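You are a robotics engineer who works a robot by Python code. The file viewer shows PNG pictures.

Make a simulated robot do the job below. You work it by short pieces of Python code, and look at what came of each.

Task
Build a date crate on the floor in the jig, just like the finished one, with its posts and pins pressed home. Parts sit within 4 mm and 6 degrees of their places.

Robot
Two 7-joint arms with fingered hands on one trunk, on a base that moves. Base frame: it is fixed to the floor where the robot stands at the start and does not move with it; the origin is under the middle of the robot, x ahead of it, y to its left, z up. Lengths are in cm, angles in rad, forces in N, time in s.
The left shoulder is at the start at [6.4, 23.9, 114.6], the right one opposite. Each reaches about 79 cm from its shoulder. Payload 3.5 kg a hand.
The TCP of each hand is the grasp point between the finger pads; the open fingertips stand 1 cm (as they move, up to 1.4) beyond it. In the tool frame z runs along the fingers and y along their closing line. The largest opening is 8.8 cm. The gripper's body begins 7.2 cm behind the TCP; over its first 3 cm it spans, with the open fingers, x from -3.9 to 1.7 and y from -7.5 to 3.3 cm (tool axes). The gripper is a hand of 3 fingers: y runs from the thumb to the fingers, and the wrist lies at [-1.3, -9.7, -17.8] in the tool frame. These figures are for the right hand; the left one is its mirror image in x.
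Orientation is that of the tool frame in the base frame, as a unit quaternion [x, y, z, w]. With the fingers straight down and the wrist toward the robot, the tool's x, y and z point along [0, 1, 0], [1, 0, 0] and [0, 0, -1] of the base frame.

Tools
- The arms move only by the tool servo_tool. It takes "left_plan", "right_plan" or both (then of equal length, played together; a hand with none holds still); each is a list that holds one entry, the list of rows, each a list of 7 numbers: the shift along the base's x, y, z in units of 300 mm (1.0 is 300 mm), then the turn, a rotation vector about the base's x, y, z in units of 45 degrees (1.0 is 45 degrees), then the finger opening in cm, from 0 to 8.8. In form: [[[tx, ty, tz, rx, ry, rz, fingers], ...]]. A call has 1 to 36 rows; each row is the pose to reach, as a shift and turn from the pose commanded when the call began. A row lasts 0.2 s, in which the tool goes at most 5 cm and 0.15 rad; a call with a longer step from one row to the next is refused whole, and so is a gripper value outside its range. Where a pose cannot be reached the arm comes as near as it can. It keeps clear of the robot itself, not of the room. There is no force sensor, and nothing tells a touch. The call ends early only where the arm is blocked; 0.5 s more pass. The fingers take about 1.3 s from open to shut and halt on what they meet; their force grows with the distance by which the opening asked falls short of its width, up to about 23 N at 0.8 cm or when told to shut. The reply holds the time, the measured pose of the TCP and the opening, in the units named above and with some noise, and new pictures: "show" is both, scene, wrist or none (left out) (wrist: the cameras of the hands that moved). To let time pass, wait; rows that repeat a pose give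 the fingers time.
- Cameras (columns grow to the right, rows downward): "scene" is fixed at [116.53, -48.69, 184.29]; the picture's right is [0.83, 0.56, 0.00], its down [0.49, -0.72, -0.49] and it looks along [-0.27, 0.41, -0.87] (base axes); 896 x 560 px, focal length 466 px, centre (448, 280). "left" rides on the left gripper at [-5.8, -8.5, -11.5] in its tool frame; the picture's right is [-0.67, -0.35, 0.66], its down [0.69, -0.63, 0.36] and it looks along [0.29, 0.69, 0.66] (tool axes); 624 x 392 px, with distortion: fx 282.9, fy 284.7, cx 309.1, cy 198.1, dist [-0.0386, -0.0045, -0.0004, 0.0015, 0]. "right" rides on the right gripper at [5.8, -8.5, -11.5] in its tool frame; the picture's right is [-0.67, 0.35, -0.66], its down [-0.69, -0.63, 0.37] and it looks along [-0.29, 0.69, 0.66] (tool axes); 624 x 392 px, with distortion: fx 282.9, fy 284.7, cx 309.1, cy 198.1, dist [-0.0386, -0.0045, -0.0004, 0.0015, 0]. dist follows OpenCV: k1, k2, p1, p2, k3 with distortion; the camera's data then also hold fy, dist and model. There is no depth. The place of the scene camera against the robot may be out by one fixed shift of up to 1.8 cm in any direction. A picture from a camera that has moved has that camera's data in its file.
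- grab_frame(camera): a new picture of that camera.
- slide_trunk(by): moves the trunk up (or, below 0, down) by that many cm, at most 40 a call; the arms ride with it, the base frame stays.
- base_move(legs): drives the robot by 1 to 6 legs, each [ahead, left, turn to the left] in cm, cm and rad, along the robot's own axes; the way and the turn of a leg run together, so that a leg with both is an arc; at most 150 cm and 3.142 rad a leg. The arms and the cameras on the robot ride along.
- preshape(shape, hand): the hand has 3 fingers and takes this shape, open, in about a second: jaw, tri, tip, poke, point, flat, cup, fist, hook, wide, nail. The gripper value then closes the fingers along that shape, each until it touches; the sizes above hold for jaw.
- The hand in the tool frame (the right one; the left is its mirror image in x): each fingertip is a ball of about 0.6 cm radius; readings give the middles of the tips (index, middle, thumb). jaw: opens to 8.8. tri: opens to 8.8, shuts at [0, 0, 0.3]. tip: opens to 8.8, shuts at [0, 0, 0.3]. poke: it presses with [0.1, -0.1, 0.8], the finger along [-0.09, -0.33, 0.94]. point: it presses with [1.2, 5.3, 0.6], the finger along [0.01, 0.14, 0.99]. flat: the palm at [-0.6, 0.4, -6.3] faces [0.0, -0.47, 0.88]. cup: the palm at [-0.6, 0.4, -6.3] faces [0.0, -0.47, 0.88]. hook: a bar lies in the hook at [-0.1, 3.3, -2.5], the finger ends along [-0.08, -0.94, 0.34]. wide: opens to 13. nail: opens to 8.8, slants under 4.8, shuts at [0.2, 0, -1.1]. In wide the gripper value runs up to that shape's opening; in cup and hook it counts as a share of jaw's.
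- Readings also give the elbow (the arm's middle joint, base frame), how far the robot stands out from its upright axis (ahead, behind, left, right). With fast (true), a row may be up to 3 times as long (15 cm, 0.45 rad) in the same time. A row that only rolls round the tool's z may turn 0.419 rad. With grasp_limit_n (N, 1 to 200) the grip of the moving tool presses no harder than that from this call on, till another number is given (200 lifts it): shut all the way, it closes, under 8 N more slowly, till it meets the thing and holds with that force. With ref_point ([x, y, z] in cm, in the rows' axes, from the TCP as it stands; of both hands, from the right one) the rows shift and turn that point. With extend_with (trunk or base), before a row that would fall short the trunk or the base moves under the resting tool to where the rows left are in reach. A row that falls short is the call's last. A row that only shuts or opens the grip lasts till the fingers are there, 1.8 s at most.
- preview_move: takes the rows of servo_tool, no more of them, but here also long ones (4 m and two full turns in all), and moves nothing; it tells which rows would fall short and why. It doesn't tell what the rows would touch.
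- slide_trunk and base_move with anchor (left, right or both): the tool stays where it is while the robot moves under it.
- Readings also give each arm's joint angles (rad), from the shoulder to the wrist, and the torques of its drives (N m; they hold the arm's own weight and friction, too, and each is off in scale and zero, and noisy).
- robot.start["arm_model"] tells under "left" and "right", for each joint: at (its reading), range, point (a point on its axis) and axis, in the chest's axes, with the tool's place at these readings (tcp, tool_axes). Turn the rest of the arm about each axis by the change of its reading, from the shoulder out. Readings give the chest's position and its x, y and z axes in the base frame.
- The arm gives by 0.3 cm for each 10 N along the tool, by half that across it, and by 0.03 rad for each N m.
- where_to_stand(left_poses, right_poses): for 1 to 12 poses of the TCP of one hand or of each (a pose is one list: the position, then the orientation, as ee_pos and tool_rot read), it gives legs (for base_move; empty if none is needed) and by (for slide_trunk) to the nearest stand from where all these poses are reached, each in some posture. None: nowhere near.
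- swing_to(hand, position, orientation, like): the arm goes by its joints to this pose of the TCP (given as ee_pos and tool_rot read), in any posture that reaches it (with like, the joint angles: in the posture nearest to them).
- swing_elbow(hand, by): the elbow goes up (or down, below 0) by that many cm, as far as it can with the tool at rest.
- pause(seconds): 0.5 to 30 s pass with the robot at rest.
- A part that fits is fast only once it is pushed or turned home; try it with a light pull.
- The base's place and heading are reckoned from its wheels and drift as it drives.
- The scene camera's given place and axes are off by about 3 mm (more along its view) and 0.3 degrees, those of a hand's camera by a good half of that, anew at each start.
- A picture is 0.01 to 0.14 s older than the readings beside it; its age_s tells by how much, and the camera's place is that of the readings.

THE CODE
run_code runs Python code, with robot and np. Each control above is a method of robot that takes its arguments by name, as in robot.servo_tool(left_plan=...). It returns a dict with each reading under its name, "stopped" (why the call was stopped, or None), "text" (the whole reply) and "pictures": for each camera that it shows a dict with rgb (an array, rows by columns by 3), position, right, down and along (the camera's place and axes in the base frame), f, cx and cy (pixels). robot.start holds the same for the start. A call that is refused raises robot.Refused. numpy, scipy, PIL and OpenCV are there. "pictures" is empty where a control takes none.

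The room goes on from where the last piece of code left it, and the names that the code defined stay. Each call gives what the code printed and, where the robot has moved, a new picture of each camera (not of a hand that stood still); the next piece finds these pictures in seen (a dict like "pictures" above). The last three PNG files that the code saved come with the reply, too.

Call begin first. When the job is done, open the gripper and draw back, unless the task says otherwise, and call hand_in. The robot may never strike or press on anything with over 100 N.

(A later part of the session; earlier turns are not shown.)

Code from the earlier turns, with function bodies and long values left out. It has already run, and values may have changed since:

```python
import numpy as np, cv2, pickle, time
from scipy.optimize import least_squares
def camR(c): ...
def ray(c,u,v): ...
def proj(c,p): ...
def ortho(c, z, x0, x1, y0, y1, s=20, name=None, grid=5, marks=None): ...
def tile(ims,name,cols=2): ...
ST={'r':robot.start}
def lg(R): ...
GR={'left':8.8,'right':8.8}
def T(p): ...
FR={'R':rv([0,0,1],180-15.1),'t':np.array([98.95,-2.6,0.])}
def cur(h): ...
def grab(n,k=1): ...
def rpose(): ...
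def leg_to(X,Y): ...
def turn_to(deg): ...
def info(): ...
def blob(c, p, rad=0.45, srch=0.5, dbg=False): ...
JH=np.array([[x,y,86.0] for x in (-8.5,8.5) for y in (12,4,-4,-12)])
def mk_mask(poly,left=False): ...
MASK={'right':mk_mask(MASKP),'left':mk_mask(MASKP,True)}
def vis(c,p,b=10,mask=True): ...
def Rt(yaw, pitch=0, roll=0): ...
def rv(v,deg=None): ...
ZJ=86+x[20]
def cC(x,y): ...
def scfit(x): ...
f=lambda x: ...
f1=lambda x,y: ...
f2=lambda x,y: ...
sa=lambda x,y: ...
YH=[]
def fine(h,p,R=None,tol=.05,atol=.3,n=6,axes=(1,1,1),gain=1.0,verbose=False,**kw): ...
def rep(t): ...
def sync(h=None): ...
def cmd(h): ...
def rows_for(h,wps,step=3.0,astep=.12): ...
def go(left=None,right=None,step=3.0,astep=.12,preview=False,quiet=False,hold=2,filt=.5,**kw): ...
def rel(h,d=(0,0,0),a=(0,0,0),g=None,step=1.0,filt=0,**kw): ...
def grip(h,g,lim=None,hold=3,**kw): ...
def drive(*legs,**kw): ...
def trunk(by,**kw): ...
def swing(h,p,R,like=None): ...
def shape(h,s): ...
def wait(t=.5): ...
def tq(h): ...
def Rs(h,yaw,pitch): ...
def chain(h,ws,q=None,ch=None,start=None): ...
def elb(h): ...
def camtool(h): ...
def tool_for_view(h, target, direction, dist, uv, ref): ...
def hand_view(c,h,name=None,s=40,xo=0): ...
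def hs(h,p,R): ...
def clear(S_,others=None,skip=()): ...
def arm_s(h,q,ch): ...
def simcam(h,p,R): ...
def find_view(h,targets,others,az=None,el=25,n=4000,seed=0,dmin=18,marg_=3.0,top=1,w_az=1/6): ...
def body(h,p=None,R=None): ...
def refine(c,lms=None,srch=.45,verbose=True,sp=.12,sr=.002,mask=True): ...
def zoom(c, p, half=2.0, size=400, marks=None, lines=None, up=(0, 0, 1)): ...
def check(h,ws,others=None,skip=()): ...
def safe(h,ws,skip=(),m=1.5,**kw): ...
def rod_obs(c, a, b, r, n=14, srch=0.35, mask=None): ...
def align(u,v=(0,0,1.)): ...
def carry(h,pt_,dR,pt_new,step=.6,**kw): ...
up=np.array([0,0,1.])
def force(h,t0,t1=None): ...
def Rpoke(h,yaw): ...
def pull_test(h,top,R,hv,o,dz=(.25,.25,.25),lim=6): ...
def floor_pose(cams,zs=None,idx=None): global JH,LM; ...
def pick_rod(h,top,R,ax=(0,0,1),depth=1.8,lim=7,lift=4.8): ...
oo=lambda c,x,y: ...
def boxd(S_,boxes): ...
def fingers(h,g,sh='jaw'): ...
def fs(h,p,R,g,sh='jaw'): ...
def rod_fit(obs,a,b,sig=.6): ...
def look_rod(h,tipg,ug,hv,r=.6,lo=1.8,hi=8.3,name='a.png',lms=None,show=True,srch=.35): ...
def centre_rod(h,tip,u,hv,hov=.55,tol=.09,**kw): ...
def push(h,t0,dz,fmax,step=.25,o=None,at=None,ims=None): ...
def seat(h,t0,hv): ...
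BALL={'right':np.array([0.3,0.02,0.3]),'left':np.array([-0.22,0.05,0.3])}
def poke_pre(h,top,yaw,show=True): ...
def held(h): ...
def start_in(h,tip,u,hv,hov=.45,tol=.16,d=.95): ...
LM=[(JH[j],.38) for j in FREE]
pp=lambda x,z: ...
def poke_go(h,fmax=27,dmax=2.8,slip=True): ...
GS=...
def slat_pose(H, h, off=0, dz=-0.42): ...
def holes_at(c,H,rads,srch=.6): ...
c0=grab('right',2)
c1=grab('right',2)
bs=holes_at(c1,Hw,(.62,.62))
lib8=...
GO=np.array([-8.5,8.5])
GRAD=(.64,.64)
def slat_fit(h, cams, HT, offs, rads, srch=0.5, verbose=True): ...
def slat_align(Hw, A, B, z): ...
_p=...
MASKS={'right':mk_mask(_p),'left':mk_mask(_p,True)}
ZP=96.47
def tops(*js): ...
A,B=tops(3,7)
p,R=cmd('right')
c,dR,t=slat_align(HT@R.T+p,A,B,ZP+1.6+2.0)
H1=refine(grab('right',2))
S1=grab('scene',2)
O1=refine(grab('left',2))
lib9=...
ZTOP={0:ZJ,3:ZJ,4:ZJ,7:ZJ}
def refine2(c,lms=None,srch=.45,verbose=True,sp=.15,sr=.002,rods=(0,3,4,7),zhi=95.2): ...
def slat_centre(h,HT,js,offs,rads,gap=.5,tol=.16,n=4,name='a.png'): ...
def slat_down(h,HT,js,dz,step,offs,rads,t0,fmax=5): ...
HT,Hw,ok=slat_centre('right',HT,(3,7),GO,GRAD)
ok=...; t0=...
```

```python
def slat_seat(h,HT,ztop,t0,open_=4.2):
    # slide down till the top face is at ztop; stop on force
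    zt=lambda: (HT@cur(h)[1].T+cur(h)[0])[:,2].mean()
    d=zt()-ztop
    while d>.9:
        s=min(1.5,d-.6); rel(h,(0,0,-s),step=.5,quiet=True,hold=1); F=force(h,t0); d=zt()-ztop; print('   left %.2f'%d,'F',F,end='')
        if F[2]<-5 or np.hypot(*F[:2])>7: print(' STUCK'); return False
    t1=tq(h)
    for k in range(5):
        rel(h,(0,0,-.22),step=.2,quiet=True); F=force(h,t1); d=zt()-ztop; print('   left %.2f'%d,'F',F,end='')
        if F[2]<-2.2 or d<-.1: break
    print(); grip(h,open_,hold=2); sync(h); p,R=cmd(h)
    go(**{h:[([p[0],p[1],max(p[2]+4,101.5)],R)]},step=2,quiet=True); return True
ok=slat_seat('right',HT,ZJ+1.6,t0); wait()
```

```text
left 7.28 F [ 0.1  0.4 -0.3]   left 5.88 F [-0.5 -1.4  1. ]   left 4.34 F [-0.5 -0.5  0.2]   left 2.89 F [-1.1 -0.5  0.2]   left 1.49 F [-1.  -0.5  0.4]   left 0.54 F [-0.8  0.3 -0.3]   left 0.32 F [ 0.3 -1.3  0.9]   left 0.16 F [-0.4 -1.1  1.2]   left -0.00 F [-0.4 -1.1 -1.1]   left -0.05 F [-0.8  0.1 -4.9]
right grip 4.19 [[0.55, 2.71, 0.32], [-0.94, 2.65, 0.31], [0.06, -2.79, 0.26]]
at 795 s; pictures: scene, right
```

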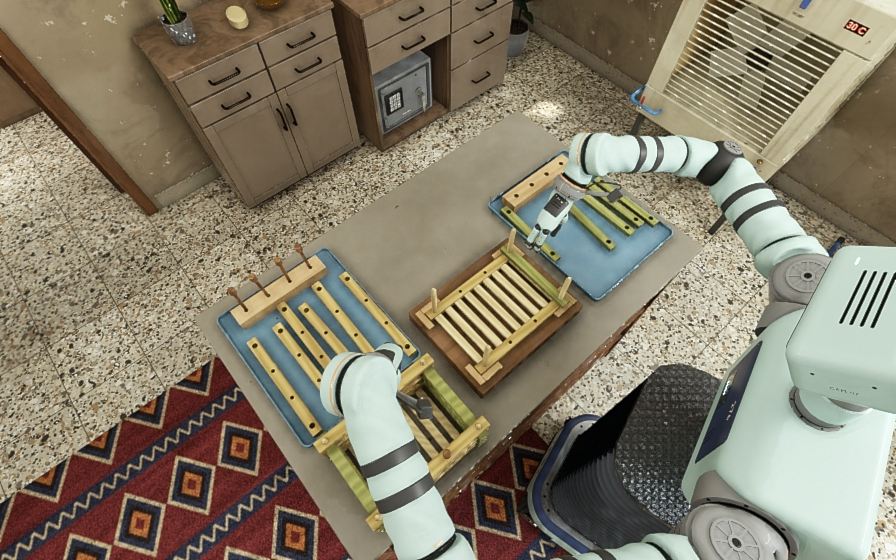

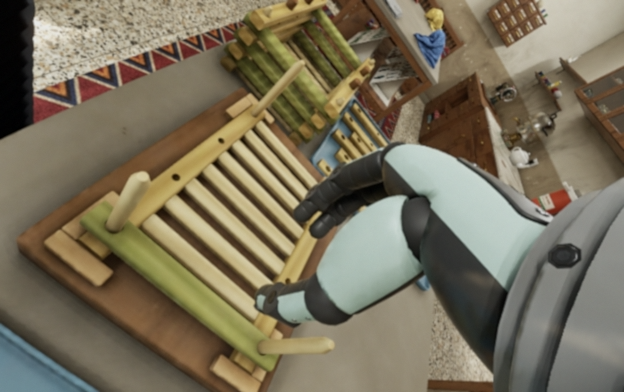

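```python
ZS=82.1
def slat_pick(h,H,offs,rads,open_=4.0,off=0,side=0,zsafe=102,lim=10):
    H=np.array(H,float); H[:,2]=ZS
    p,R=slat_pose(H,h,off,dz=-.45); pc,Rc=cmd(h)
    ws=[(np.r_[pc[:2],max(pc[2],zsafe)],Rc,open_),(np.r_[p[:2],zsafe],R),(p+[0,0,5],R)]
    t=go(**{h:ws+[(p,R)]},preview=True,quiet=True); assert 'every row' in t,t
    go(**{h:ws},step=3,quiet=True); wait(); c=grab(h,2); bs=holes_at(c,H,rads,.8)
    k=[i for i,b in enumerate(bs) if b is not None and not MASK[h][int(b['uv'][1]),int(b['uv'][0])]]
    D=np.array([bs[i]['p']-H[i] for i in k]); print('  seen',k,D[:,:2].round(2).tolist()); assert len(k)>=1
    if len(k)>=2 and k[-1]-k[0]>=len(H)//2:
        a=bs[k[-1]]['p']-bs[k[0]]['p']; a/=np.linalg.norm(a); cc=np.mean([bs[i]['p']-a*offs[i] for i in k],0); H=cc+offs[:,None]*a
    else: H=H+D.mean(0)
    p,R=slat_pose(H,h,off,dz=-.45); p=p+R@[0,side,0]
    go(**{h:[(p+[0,0,1.6],R)]},step=1,quiet=True); t0=tq(h); go(**{h:[(p,R)]},step=.4,filt=0); F=force(h,t0); print('  F',F,'elbow',elb(h))
    assert F[2]>-6,'blocked on the way down'
    if open_>3.3: grip(h,2.9,hold=0)
    grip(h,0,lim=lim,hold=6); assert 1.6<ST['r'][h+'_grip_width']<2.7
    pt,Rt_=cur(h); HT=(H-pt)@Rt_; HT[:,1]-=np.interp(0,np.sort(HT[:,0]),HT[np.argsort(HT[:,0]),1])
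    rel(h,(0,0,3),step=.7,quiet=True); wait(); HT,n=slat_fit(h,[grab(h,2)],HT,offs,rads,srch=.8); assert n>=1 and ST['r'][h+'_grip_width']>1.6
    return HT
def slat_over(h,HT,js,via=(),zsafe=102.5):
    A,B=tops(*js); p,R=cmd(h); go(**{h:[([p[0],p[1],zsafe],R)]+list(via)},step=2.5,astep=.08,quiet=True,hold=0)
    p,R=cmd(h); c,dR,t=slat_align(HT@R.T+p,A,B,ZP+1.6+2.0); pn=t+dR@(p-c)
    ws=[(np.r_[pn[:2],zsafe],dR@R),(pn,dR@R)]; t_=go(**{h:ws+[(pn-[0,0,13],dR@R)]},preview=True,quiet=True); assert 'every row' in t_,t_
    go(**{h:ws},step=2,astep=.07); assert ST['r'][h+'_grip_width']>1.6
def slat_place(h,HT,js,offs,rads,layer):
    HT,Hw,ok=slat_centre(h,HT,js,offs,rads); assert ok
    t0=tq(h); assert slat_down(h,HT,js,2.4,.6,offs,rads,t0,fmax=4)
    c=grab(h); pt,R=c['tool']; ims=[zoom(c,pt+R@q,2,200)[0] for q in HT[[0,-1]]]
    assert slat_seat(h,HT,ZJ+1.6*layer,t0); wait(); tile(ims,'b.png')
    for j in js: ZTOP[j]=ZJ+1.6*layer
ZTOP[3]=ZTOP[7]=ZJ+1.6
HT=slat_pick('right',GS[2],GO,GRAD); slat_over('right',HT,(0,4)); slat_place('right',HT,(0,4),GO,GRAD,1)
```

```text
seen [0, 1] [[0.01, -0.03], [0.17, -0.14]]
right at [  3.95 -37.42  81.56] err [ 0.08  0.08 -0.09] deg 0.26 grip 3.99
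  F [ 0.4 -0.4  0.6] elbow [-22.7 -52.  107.2]
right grip 2.86 [[0.52, 2.11, 0.39], [-0.87, 1.99, 0.32], [0.02, -2.09, 0.2]]
right grip 2.01 [[0.45, 1.6, 0.3], [-0.99, 1.53, 0.3], [0.0, -1.63, 0.18]]
  slat obs [('r', 0), ('r', 1)] res 0.0 ends [ 8.59  0.08 -0.56] [-8.41  0.03 -0.56]
right at [ 0.35 12.07 99.42] err [ 0.23  0.17 -0.09] deg 0.23 grip 2.01
   right holes 0 rods [8, 0, 0, 0] shift [0.04 0.02 0.  ] res 0.2
  slat obs [('r', 0), ('r', 1), ('s', 0), ('s', 1)] res 0.6 ends [ 8.64  0.05 -0.52] [-8.36 -0.05 -0.66]
  err [[0.21, 0.12, 1.39], [0.21, 0.13, 1.5]]
   right holes 1 rods [8, 0, 1, 0] shift [ 0.05  0.02 -0.1 ] res 0.4
  slat obs [('r', 0), ('r', 1), ('s', 0), ('s', 1)] res 0.2 ends [ 8.5  0.1 -0.5] [-8.5  -0.   -0.71]
  err [[-0.13, -0.13, -0.14], [-0.13, -0.1, 0.06]]
   right holes 1 rods [7, 0, 1, 0] shift [ 0.12  0.05 -0.06] res 0.3
  slat obs [('r', 0), ('r', 1), ('s', 0), ('s', 1)] res 0.7 ends [ 8.55 -0.25 -0.48] [-8.44  0.33 -0.34]
  err [[-0.03, -0.39, 0.13], [-0.05, 0.26, -0.23]]
   right holes 0 rods [8, 0, 0, 0] shift [0.09 0.02 0.  ] res 0.2
  slat obs [('r', 0), ('r', 1), ('s', 0), ('s', 1)] res 1.0 ends [ 8.68  0.38 -0.73] [-8.32 -0.03 -0.65]
  err [[-0.04, 0.48, 0.14], [-0.06, -0.4, 0.14]]
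Traceback (most recent call last):
  File "code104", line 34, in <module>
    HT=slat_pick('right',GS[2],GO,GRAD); slat_over('right',HT,(0,4)); slat_place('right',HT,(0,4),GO,GRAD,1)
                                                                      ~~~~~~~~~~^^^^^^^^^^^^^^^^^^^^^^^^^^^^
  File "code104", line 28, in slat_place
    HT,Hw,ok=slat_centre(h,HT,js,offs,rads); assert ok
                                                    ^^
AssertionError
at 820 s; pictures: scene, right, a.png
```

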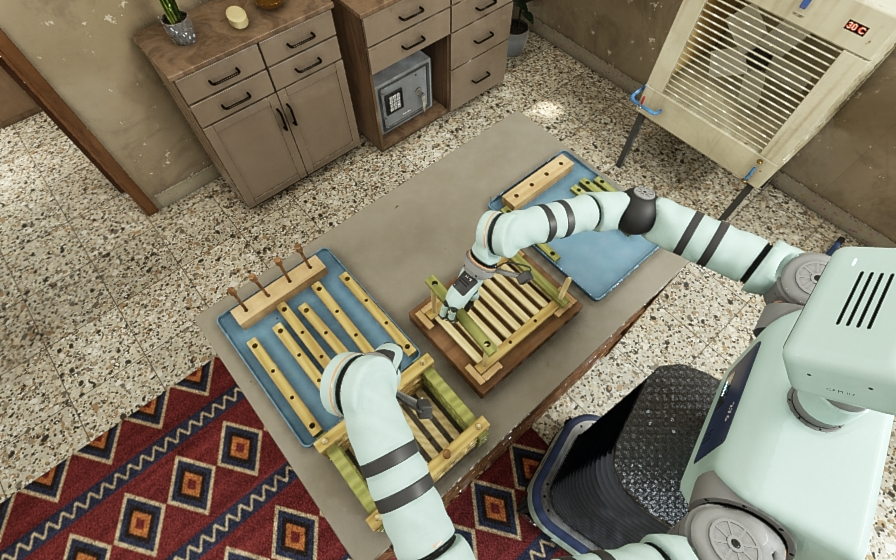

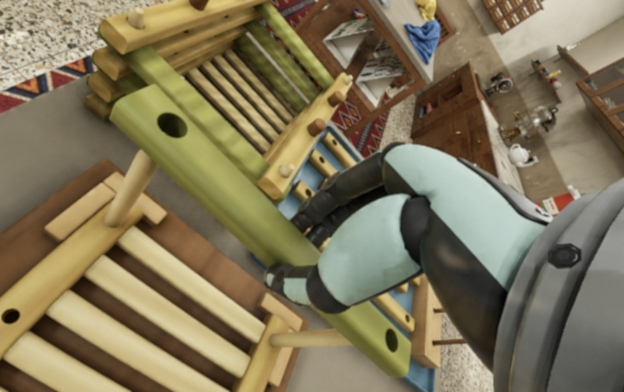

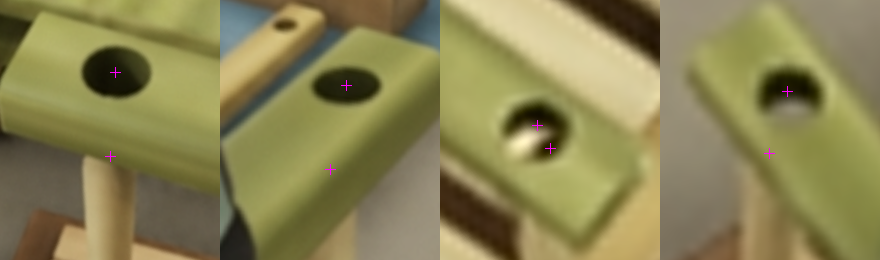

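```python
rel('right',(0,0,1.0),quiet=True)
def steady(h,HT,offs,rads,n=8):
    o=[]
    for k in range(n):
        wait(.5); HT,m=slat_fit(h,[grab(h)],HT,offs,rads,verbose=False,srch=.7); a=HT[-1]-HT[0]; o.append((round(np.degrees(a[1]/a[0]),1),round(np.degrees(a[2]/a[0]),1)))
    print([(float(a),float(b)) for a,b in o],ST['r'][h+'_grip_width'],ST['r'][h+'_fingertips']); return HT
HT=steady('right',HT,GO,GRAD)
grip('right',0,lim=18,hold=3); HT=steady('right',HT,GO,GRAD)
grip('right',0,lim=200,hold=3); HT=steady('right',HT,GO,GRAD)
```

```text
[(0.1, -0.4), (0.0, -0.5), (0.0, -0.5), (0.0, -0.5), (0.1, -0.5), (0.1, -0.5), (0.1, -0.5), (-1.4, 0.2)] 1.8 [[0.58, 1.46, 0.47], [-1.03, 1.57, 0.3], [0.03, -1.77, 0.29]]
right grip 1.65 [[0.62, 1.59, 0.33], [-1.0, 1.47, 0.33], [-0.05, -1.58, 0.25]]
[(-1.4, 0.0), (-1.4, 0.0), (-1.4, 0.0), (-1.4, 0.0), (-1.4, 0.0), (-1.4, 0.0), (-1.4, 0.0), (1.0, -0.5)] 1.65 [[0.51, 1.53, 0.27], [-0.95, 1.5, 0.33], [0.16, -1.49, 0.35]]
right grip 1.54 [[0.82, 1.4, 0.3], [-0.78, 1.55, 0.39], [-0.07, -1.6, 0.29]]
[(-2.9, -1.0), (-2.0, -1.1), (-1.7, -1.1), (-0.9, -1.2), (2.0, -1.3), (2.4, -1.3), (2.5, -1.3), (1.3, -1.1)] 1.54 [[0.71, 1.35, 0.26], [-0.79, 1.36, 0.26], [0.24, -1.52, 0.24]]
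at 835 s; pictures: scene, right
```

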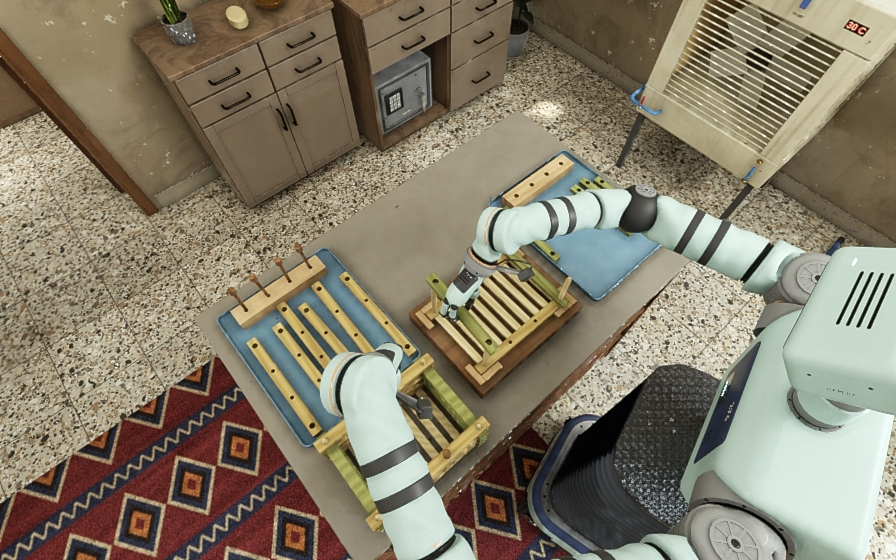

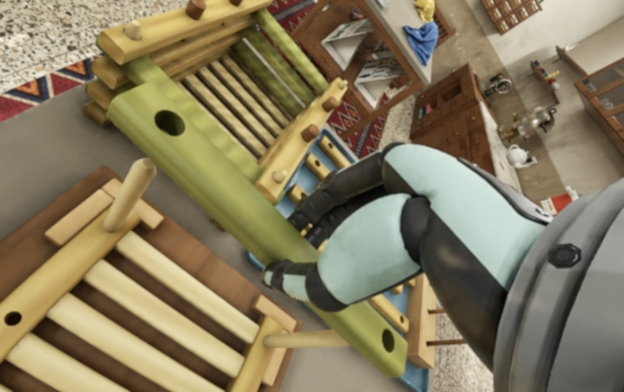

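```python
grip('right',0,lim=8,hold=3); HT=steady('right',HT,GO,GRAD,n=6)
def slat_thread(h,HT,js,offs,rads,gap=.35,tries=7):
    A,B=tops(*js)
    for k in range(tries):
        wait(); H0=refine2(grab(h,2),verbose=(k==0)); H1=dict(H0); H1['rgb']=grab(h)['rgb']
        HT,m=slat_fit(h,[H1]+([grab('scene')] if k==0 else []),HT,offs,rads,srch=.7,verbose=False); Hw=HT@H1['tool'][1].T+H1['tool'][0]; e=Hw[[0,-1]]-[A,B]-[0,0,1.6+gap]; print('  err',e.round(2).tolist(),m)
        assert m>=2
        ok=np.linalg.norm(e[:,:2],axis=1).max()<.3 and np.abs(e[:,2]).max()<.3
        c,dR,t=slat_align(Hw,A,B,ZP+1.6+gap)
        if k>0: dR=rv(lg(dR)*.75); t=c+(t-c)*.75
        p,R=cmd(h); po=H1['tool'][0]; pn=p+(t+dR@(po-c)-po)
        if not ok: go(**{h:[(pn,dR@R)]},step=.6,astep=.03,filt=0,quiet=True); continue
        t0=tq(h); go(**{h:[(pn,dR@R),(pn-[0,0,gap+.85],dR@R)]},step=.45,astep=.03,filt=0,quiet=True); F=force(h,t0)
        c=grab(h); HT2,m=slat_fit(h,[c],HT,offs,rads,srch=.7,verbose=False); pt,Rr=c['tool']; dz=(HT2-HT)[[0,-1],2]
        ims=[zoom(c,pt+Rr@q,2,200,marks=[pt+Rr@q])[0] for q in HT[[0,-1]]]; print('  in: F',F,'ends moved',dz.round(2),m)
        if np.abs(dz).max()<.35 and F[2]>-4:
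            rel(h,(0,0,-1.3),step=.4,quiet=True); F=force(h,t0); c=grab(h); pt,Rr=c['tool']; ims+=[zoom(c,pt+Rr@q,2,200,marks=[pt+Rr@q])[0] for q in HT[[0,-1]]]; tile(ims,'b.png',4); print('  F',F)
            assert F[2]>-4
            return HT,t0
        rel(h,(0,0,gap+1.3),step=.5,quiet=True); HT=HT2
    raise RuntimeError('not threaded')
def slat_place(h,HT,js,offs,rads,layer):
    HT,t0=slat_thread(h,HT,js,offs,rads)
    assert slat_seat(h,HT,ZJ+1.6*layer,t0); wait()
    for j in js: ZTOP[j]=ZJ+1.6*layer
HT,t0=slat_thread('right',HT,(0,4),GO,GRAD)
```

```text
right grip 1.8 [[0.47, 1.51, 0.17], [-0.95, 1.46, 0.29], [0.12, -1.65, 0.33]]
[(0.5, 0.3), (0.6, 0.4), (0.6, 0.4), (0.6, 0.4), (0.3, 0.1), (0.1, 0.1)] 1.83 [[0.45, 1.47, 0.45], [-0.95, 1.46, 0.29], [0.0, -1.66, 0.25]]
   right holes 1 rods [8, 0, 0, 0] shift [ 0.04 -0.05 -0.04] res 0.3
  err [[-0.05, 0.25, 1.01], [-0.06, -0.37, 1.28]] 2
  err [[-0.02, 0.05, -0.04], [-0.02, -0.11, 0.11]] 2
  in: F [-0.1  0.  -0.5] ends moved [-0.03  0.1 ] 2
  F [-0.5 -0.2 -0.1]
at 844 s; pictures: scene, right, b.png
```

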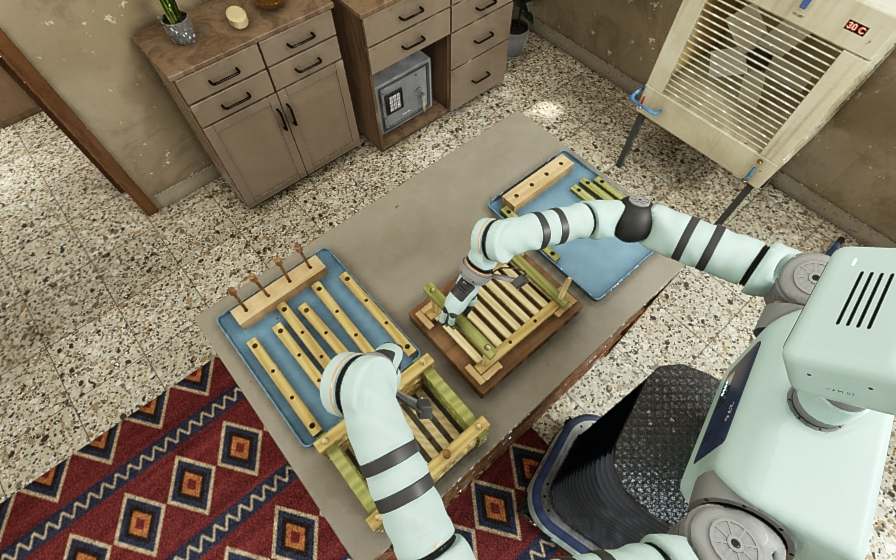

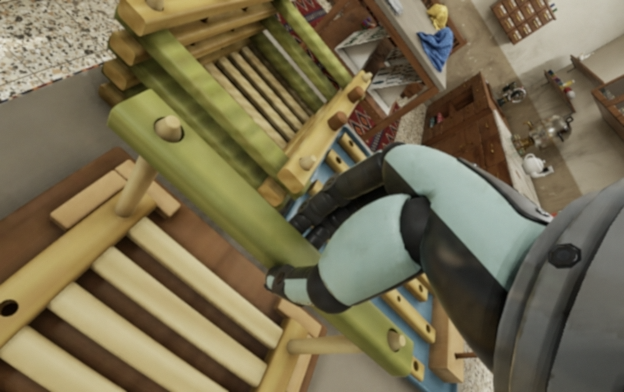

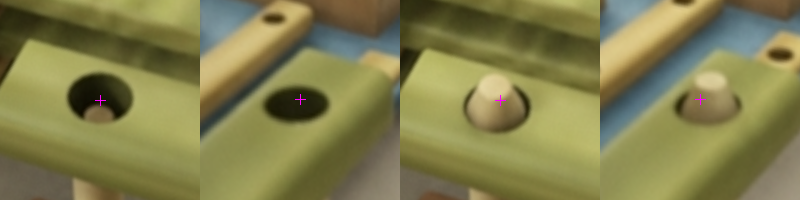

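```python
assert slat_seat('right',HT,ZJ+1.6,t0); ZTOP[0]=ZTOP[4]=ZJ+1.6
def drag(h,H,Hn,yaw0=0,g=6.0,off=0,fz=3.5,zsafe=102):
    H=np.array(H,float);Hn=np.array(Hn,float)
    def ps(H,z):
        a=H[-1]-H[0]; a=a/np.linalg.norm(a); c=(H[0]+H[-1])/2+a*off; return np.r_[c[:2],z],Rt(np.degrees(np.arctan2(a[1],a[0]))+yaw0)
    p,R=ps(H,ZS+1.5); pc,Rc=cmd(h); pn,Rn=ps(Hn,ZS+1)
    ws=[(np.r_[pc[:2],max(pc[2],zsafe)],Rc,g),(np.r_[p[:2],zsafe],R),(p+[0,0,2],R)]
    t=go(**{h:ws+[(p,R),(pn,Rn)]},preview=True,quiet=True); assert 'every row' in t,t
    go(**{h:ws},quiet=True); go(**{h:[(p,R)]},step=.8,quiet=True); t0=tq(h)
    for k in range(9):
        rel(h,(0,0,-.15),quiet=True); F=force(h,t0)
        if F[2]<-fz: break
    print('  z %.2f'%cur(h)[0][2],'F',F,'elbow',elb(h)); pn[2]=cmd(h)[0][2]
    go(**{h:[(pn,Rn)]},step=.5,astep=.03,filt=0); print('  F',force(h,t0)); rel(h,(0,0,6),step=1.5,filt=.5,quiet=True)
def find_slat(c,H,offs,rads,srch=1.2):
    bs=holes_at(c,H,rads,srch); k=[i for i,b in enumerate(bs) if b is not None]
    if len(k)<2: print('  not found',k); return None
    a=bs[k[-1]]['p']-bs[k[0]]['p']; L=np.linalg.norm(a); a/=L; cc=np.mean([bs[i]['p']-a*offs[i] for i in k],0); H=cc+offs[:,None]*a
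    print('  slat',k,H[0,:2].round(2),H[-1,:2].round(2),'len err %.2f'%(L-(offs[k[-1]]-offs[k[0]]))); return H
shape('right','tip')
for g_ in GS: g_[:,2]=ZS
Hn=GS[3]+[0,7.5,0]; drag('right',GS[3],Hn,off=1); wait(); c=grab('right',2); S1=grab('scene',2)
ortho(S1,ZS,-15,26,-56,-18,14,'a.png',marks=Hn)
```

```text
left 7.13 F [-0.3  1.3 -1.1]   left 5.55 F [ 0.6  0.3 -0.7]   left 4.18 F [-0.2  0.9 -1.8]   left 2.58 F [-1.  -0.7 -2.2]   left 1.23 F [-0.5  1.8 -1.7]   left 0.56 F [-1.   1.6 -2.3]   left 0.42 F [ 0.4 -1.3  1.4]   left 0.06 F [-0.2  0.8 -0. ]   left 0.09 F [-0.1 -0.4 -2.1]   left -0.03 F [ 0.2  1.  -7.8]
right grip 4.08 [[0.48, 2.74, 0.42], [-0.86, 2.71, 0.38], [0.0, -2.78, 0.29]]
right tip 7.89 [[0.03, 4.66, 0.41], [-0.85, -0.24, -3.7], [-0.02, -4.83, 0.07]]
  z 82.88 F [ 1.7 -0.3 -4.3] elbow [-26.1 -54.8 117. ]
right at [  4.56 -36.47  82.65] err [-0.09 -0.06 -0.15] deg 0.03 grip 6.03
  F [ 1.6  1.7 -1.7]
at 875 s; pictures: scene, right, a.png
```

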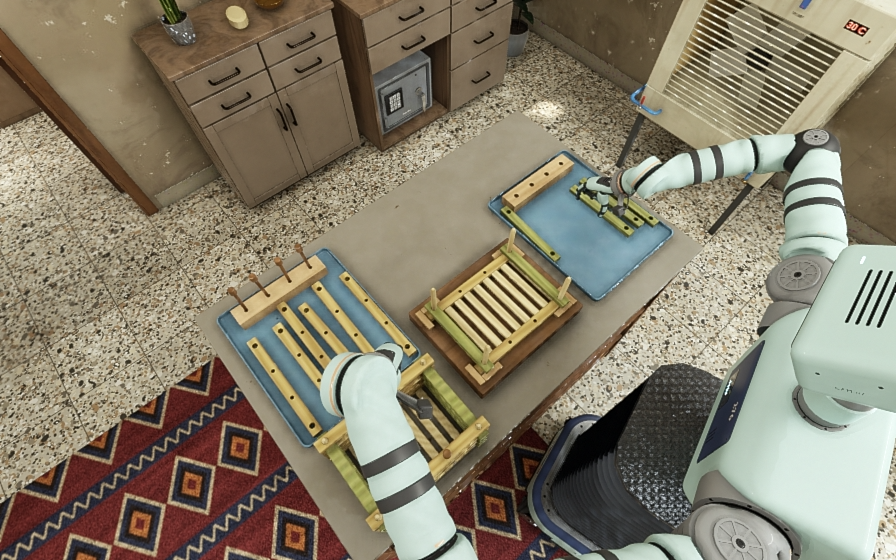

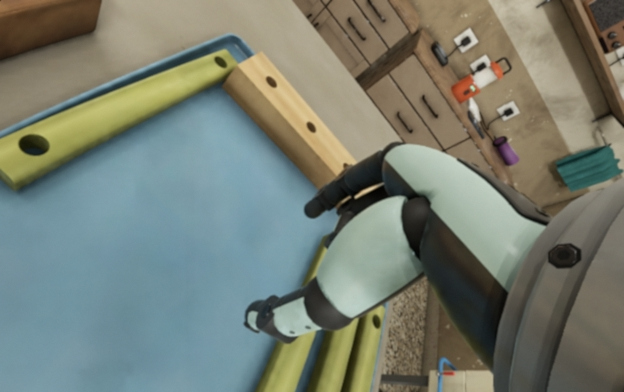

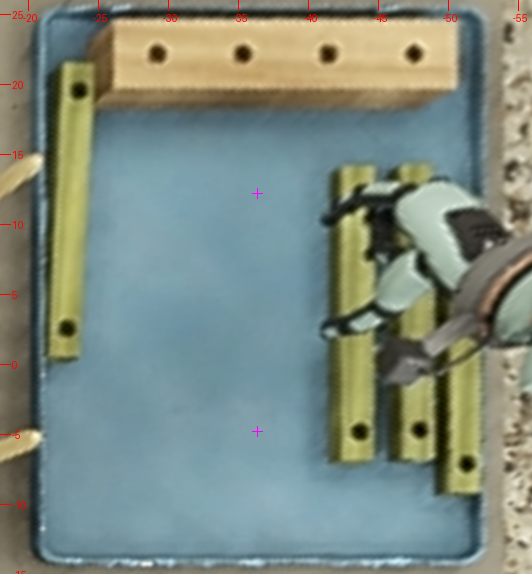

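```python
def hole_drag(h,p,dst,yaw=45,zsafe=92):
    Rk=Rpoke(h,yaw); b=BALL[h]; P_=lambda q,z: np.r_[q[:2],z]-Rk@b; pc,Rc=cmd(h)
    ws=[(np.r_[pc[:2],max(pc[2],zsafe)],Rc),(P_(p,max(zsafe,0)),Rk),(P_(p,ZS+3),Rk)]
    t=go(**{h:ws+[(P_(p,ZS),Rk),(P_(dst,ZS),Rk)]},preview=True,quiet=True); assert 'every row' in t,t
    go(**{h:ws},quiet=True); wait(); c=grab(h,2); bl=blob(c,np.r_[p[:2],ZS],.62,.9); assert bl and bl['con']>.5
    q=bl['p']; print('  hole',q.round(2),'d %.2f'%bl['d'])
    go(**{h:[(P_(q,ZS+.9),Rk)]},step=.8,quiet=True); t0=tq(h)
    for k in range(6):
        rel(h,(0,0,-.2),quiet=True); F=force(h,t0)
        if F[2]<-3: rel(h,(0,0,.08),quiet=True); break
    print('  ball z %.2f'%(cur(h)[0]+Rk@b)[2],'F',F); z=(cmd(h)[0]+Rk@b)[2]
    go(**{h:[(P_(dst,z),Rk)]},step=.5,filt=0,quiet=True); print('  F',force(h,t0)); e=(np.r_[dst[:2],0]-np.r_[q[:2],0]); rel(h,-e/np.linalg.norm(e)*.15+[0,0,.1],quiet=True); rel(h,(0,0,5),step=1,filt=.5,quiet=True)
rel('right',(0,0,4),step=2,filt=.5,quiet=True); shape('right','poke'); GR['right']=0
hole_drag('right',np.array([-4.85,-43.7]),np.array([-4.85,-36.5]))
go(right=[((-10,-40,98),Rpoke('right',30))],quiet=True); wait(); S1=grab('scene',2); ortho(S1,ZS,-15,26,-56,-18,14,'a.png')
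```

```text
right poke 0.0 [[0.09, 0.61, 0.38], [-0.8, -0.34, -3.54], [0.9, 0.19, -3.17]]
  hole [ -4.9 -43.7  82.1] d 1.27
  ball z 81.87 F [-1.5 -1.7  1.7]
  F [ 3.4  4.1 -4.4]
at 897 s; pictures: scene, right, a.png
```

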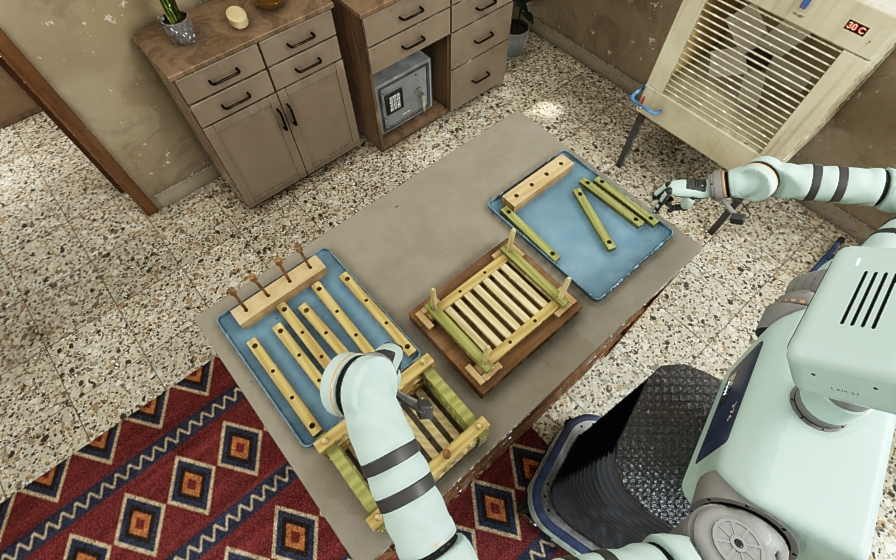

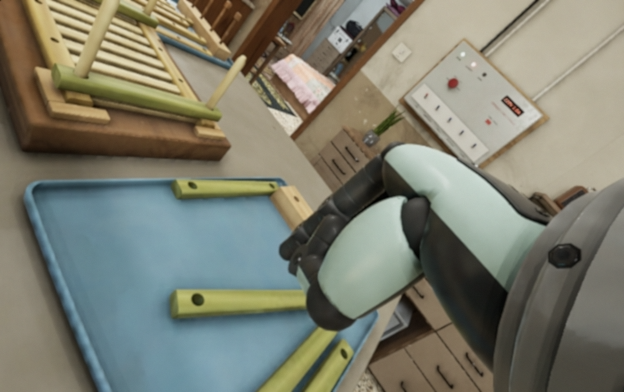

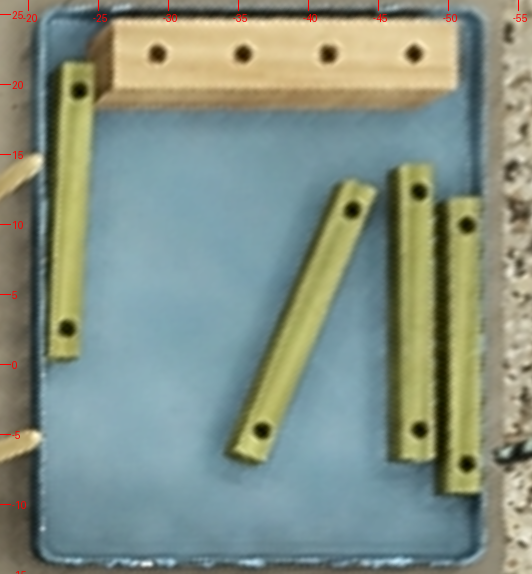

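```python
hole_drag('right',np.array([11,-43.1]),np.array([11.8,-36.5]))
hole_drag('right',np.array([-4.7,-47.95]),np.array([-4.7,-42.7]))
hole_drag('right',np.array([11.8,-47.6]),np.array([12,-42.7]))
go(right=[((-8,-46,98),Rpoke('right',45))],quiet=True); wait(); S1=grab('scene',2); ortho(S1,ZS,-15,26,-56,-18,14,'a.png')
```

```text
hole [ 11.   -43.12  82.1 ] d 1.31
  ball z 81.98 F [-0.   1.  -0.8]
  F [ 3.   3.4 -3.3]
  hole [ -4.83 -47.86  82.1 ] d 1.30
  ball z 81.86 F [ 0.4  0.7 -0.9]
  F [ 1.6  2.  -2.7]
  hole [ 11.9  -47.71  82.1 ] d 1.31
  ball z 81.77 F [-0.7 -0.7  1.1]
  F [-0.4 -0.4  0.3]
at 942 s; pictures: scene, right, a.png
```

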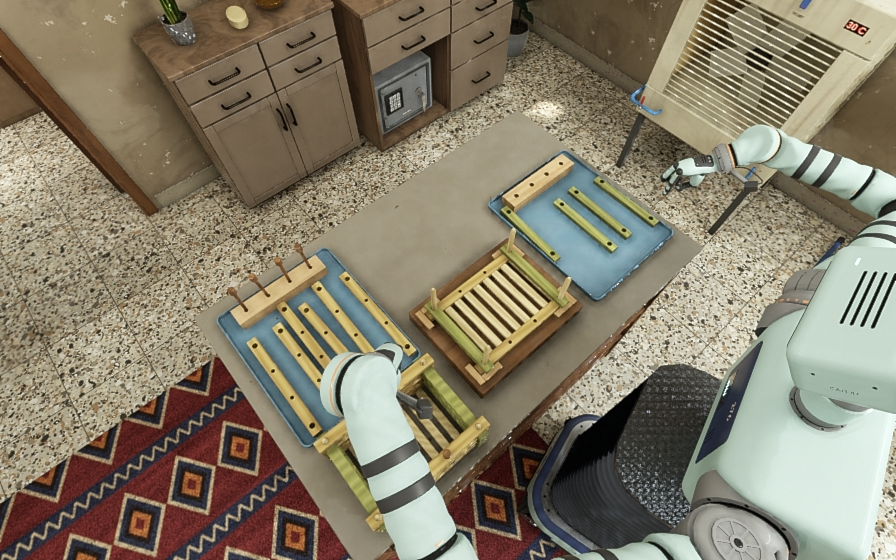

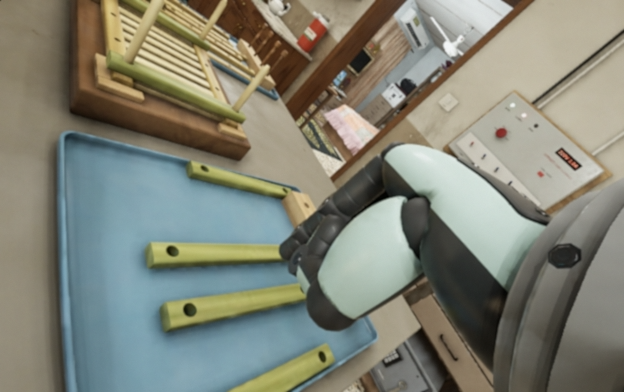

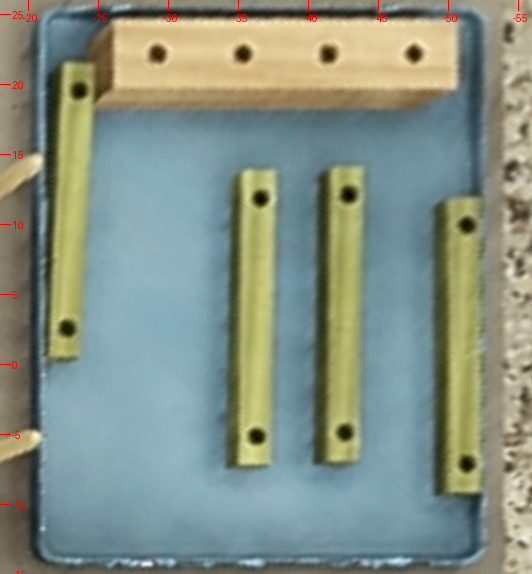

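```python
hole_drag('right',np.array([-7.15,-51.3]),np.array([-6.3,-48.3]))
hole_drag('right',np.array([10.4,-51.2]),np.array([10.6,-48.3]))
hole_drag('right',np.array([2.5,-22.8]),np.array([-5.0,-23.4]),yaw=60)
hole_drag('right',np.array([-5.0,-23.4]),np.array([-5.0,-29.0]),yaw=60)
go(right=[((-8,-46,100),Rpoke('right',45))],quiet=True); wait(); S1=grab('scene',2); ortho(S1,ZS,-15,26,-56,-18,14,'a.png')
```

```text
hole [ -7.17 -51.25  82.1 ] d 1.31
  ball z 81.89 F [ 0.1 -0.1  0.4]
  F [ 2.5  2.5 -2.9]
  hole [ 10.53 -51.26  82.1 ] d 1.30
  ball z 81.81 F [-1.1 -1.4  0.8]
  F [ 0.9  0.5 -0.4]
  hole [  2.48 -22.8   82.1 ] d 1.29
  ball z 81.85 F [-0.4 -0.5  0.1]
  F [ 1.1  2.2 -4.9]
  hole [ -5.15 -23.56  82.1 ] d 1.27
  ball z 81.92 F [-0.2  0.1 -0.4]
  F [-1.2 -1.1 -0.3]
at 998 s; pictures: scene, right, a.png
```

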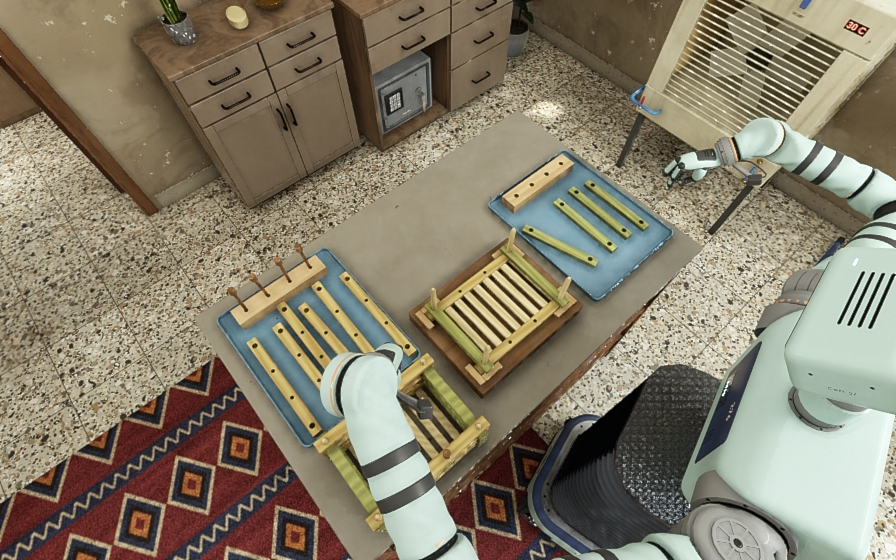

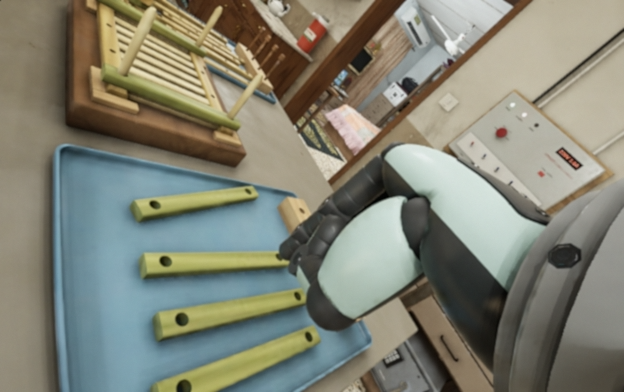

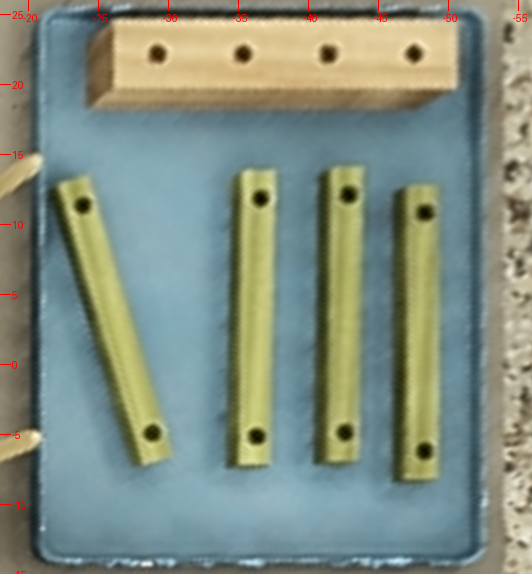

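```python
GS={}
for k,(a,b) in {0:((-4.9,-28.9),(11.4,-23.9)),3:((-5.2,-36.3),(11.8,-36.5)),4:((-4.9,-42.6),(12.1,-42.8)),5:((-6.2,-48.3),(10.8,-48.3))}.items():
    GS[k]=find_slat(S1,np.array([[*a,ZS],[*b,ZS]]),GO,GRAD)
shape('right','jaw'); grip('right',4,hold=0)
safe('right',[((-8,-40,112),Rt(60)),((-15,-28,114),Rt(60))]); shape('left','jaw'); grip('left',4,hold=0)
safe('left',[((-12,28,114),Rt(-30))]); 
floor_pose([grab('scene',3)])
FR_G=dict(FR); 
drive(leg_to(-59,-8)); drive(turn_to(-33)); drive(leg_to(-59,27)); drive(leg_to(-54.7,27)); info()
```

```text
slat [0, 1] [ -4.94 -28.89] [ 11.32 -23.91] len err 0.02
  slat [0, 1] [ -5.18 -36.36] [ 11.82 -36.61] len err 0.00
  slat [0, 1] [ -4.91 -42.67] [ 12.09 -42.9 ] len err -0.01
  slat [0, 1] [ -6.22 -48.32] [ 10.78 -48.37] len err 0.02
right jaw 8.18 [[0.49, 4.63, 0.33], [-0.97, 4.66, 0.4], [0.02, -4.73, 0.2]]
right grip 3.95 [[0.55, 2.52, 0.4], [-0.91, 2.61, 0.31], [0.01, -2.59, 0.35]]
right at [-15.   -27.99 114.27] err [0.   0.01 0.27] deg 0.27 grip 4.01
left jaw 8.0 [[-0.46, 4.2, 0.5], [0.95, 4.64, 0.22], [0.02, -4.67, 0.18]]
left grip 4.02 [[-0.47, 2.67, 0.33], [0.87, 2.56, 0.31], [0.0, -2.55, 0.21]]
left at [-12.03  28.03 114.11] err [-0.03  0.03  0.11] deg 0.20 grip 4.04
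floor [0.01 0.  ] deg -0.24 n 4 res 0.02
robot at X -59.1 Y -8.2 heading 14.9
robot at X -59.0 Y -8.0 heading -32.8
robot at X -59.2 Y 27.5 heading -32.1
robot at X -54.9 Y 26.7 heading -32.0
robot at X -54.9 Y 26.7 heading -32.0
chest [-54.615  25.609 114.14 ] trunk [-21.4, 24.0] out [54.5, 25.5, 54.7, 61.3]
left [ -0.402  20.828 114.05 ] y [ 0.228 -0.974 -0.006] z [-0.001  0.006 -1.   ] elbow [ -9.906  56.773 122.84 ] q [1.611, 1.51, -1.011, 1.81, 2.33, -1.412, 0.36] grip 4.04 jaw
right [-43.426 -15.145 114.21 ] y [ 0.974  0.225 -0.001] z [-0.002  0.001 -1.   ] elbow [-78.411 -20.847 121.69 ] q [-0.67, 1.752, 1.395, 2.224, -1.435, 1.47, 2.695] grip 4.01 jaw
at 1016 s; pictures: scene, right, left
```

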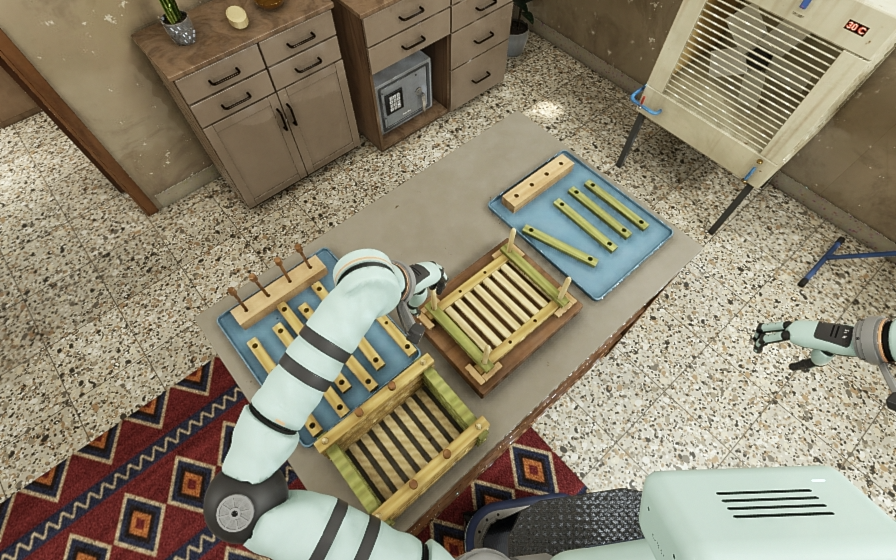

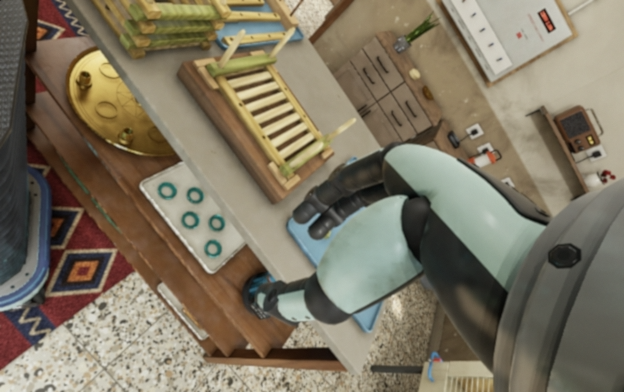

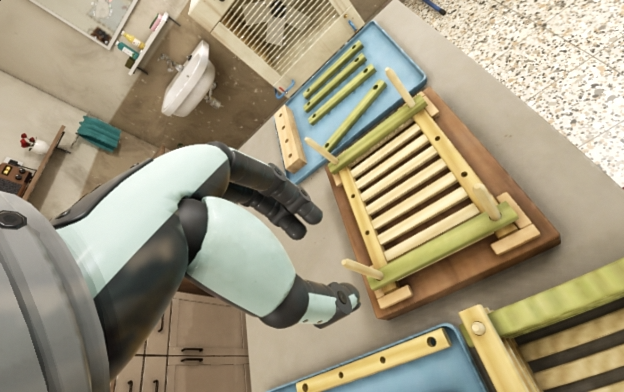

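```python
import inspect
from PIL import Image, ImageDraw
import dis
c=grab('left'); print({k:(v if k!='rgb' else v.shape) for k,v in c.items()})
print(info()); print(rpose()); print(cur('left'),cur('right'))
def overlay(c,pts,name,s=2):
    im=Image.fromarray(c['rgb'].astype(np.uint8)).resize((c['rgb'].shape[1]*s,c['rgb'].shape[0]*s),Image.LANCZOS)
    d=ImageDraw.Draw(im)
    for p in pts:
        u=proj(c,np.array(p,float))
        x,y=(u[0]+.5)*s,(u[1]+.5)*s
        d.ellipse([x-3,y-3,x+3,y+3],outline=(255,0,0))
    im.save(name); return im
pts=[l[0] for l in LM]+[p for H in YH for p in H]+[p for k in GS for p in GS[k]]+[np.r_[JH[j][:2],ZP] for j in (0,3,4,7)]
overlay(c,pts,'a.png')
c2=grab('right'); overlay(c2,pts,'b.png')
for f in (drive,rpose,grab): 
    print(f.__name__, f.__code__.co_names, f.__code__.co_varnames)
```

```text
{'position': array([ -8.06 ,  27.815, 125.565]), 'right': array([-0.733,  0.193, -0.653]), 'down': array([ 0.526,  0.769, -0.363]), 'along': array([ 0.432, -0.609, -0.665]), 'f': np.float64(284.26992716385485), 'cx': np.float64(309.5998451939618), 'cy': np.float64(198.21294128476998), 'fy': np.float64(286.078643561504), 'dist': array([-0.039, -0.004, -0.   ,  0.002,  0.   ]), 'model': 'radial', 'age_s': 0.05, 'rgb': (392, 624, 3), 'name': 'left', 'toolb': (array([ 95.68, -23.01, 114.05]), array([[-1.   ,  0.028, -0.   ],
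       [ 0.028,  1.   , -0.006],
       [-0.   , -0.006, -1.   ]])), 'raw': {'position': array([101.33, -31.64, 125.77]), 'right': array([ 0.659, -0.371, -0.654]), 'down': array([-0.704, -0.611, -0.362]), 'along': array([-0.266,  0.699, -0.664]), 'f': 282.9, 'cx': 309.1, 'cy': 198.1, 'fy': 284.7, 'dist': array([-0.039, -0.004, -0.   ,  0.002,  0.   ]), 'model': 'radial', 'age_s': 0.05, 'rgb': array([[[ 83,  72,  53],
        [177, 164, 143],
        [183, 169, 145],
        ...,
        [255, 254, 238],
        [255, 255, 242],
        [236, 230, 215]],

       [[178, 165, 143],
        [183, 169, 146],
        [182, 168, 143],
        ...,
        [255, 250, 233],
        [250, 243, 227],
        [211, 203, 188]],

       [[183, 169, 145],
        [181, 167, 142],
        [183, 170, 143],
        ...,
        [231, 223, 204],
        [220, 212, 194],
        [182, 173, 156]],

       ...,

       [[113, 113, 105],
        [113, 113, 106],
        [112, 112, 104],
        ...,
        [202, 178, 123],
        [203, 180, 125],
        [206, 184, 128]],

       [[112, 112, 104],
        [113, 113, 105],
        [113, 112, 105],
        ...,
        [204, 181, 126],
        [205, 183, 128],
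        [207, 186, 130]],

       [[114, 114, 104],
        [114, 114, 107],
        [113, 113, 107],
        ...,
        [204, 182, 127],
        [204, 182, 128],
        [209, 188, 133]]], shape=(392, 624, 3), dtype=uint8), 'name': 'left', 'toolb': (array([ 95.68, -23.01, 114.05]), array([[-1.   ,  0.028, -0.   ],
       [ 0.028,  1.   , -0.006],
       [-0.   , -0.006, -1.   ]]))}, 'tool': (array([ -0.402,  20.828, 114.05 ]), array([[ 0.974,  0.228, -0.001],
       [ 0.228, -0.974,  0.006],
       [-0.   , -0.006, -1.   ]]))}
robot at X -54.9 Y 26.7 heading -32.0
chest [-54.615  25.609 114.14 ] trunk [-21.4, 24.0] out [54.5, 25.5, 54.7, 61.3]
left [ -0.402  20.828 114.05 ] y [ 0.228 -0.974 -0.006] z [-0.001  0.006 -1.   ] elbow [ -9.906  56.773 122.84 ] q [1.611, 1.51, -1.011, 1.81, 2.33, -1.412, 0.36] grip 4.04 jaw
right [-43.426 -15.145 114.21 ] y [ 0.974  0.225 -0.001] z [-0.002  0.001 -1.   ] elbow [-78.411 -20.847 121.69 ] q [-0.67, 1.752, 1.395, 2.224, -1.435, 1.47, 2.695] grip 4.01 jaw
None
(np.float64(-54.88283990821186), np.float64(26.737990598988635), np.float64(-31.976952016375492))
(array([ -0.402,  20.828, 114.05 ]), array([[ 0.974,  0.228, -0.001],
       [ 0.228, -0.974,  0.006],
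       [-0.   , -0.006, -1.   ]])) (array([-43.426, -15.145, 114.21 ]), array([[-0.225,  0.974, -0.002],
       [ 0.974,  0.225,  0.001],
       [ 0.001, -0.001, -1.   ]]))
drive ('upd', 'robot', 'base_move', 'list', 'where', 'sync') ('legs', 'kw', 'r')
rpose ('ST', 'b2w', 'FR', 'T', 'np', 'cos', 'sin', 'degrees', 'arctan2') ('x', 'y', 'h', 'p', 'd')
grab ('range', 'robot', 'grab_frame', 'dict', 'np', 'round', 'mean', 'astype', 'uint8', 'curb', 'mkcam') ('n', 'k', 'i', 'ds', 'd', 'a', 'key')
at 1016 s; pictures: a.png, b.png
```

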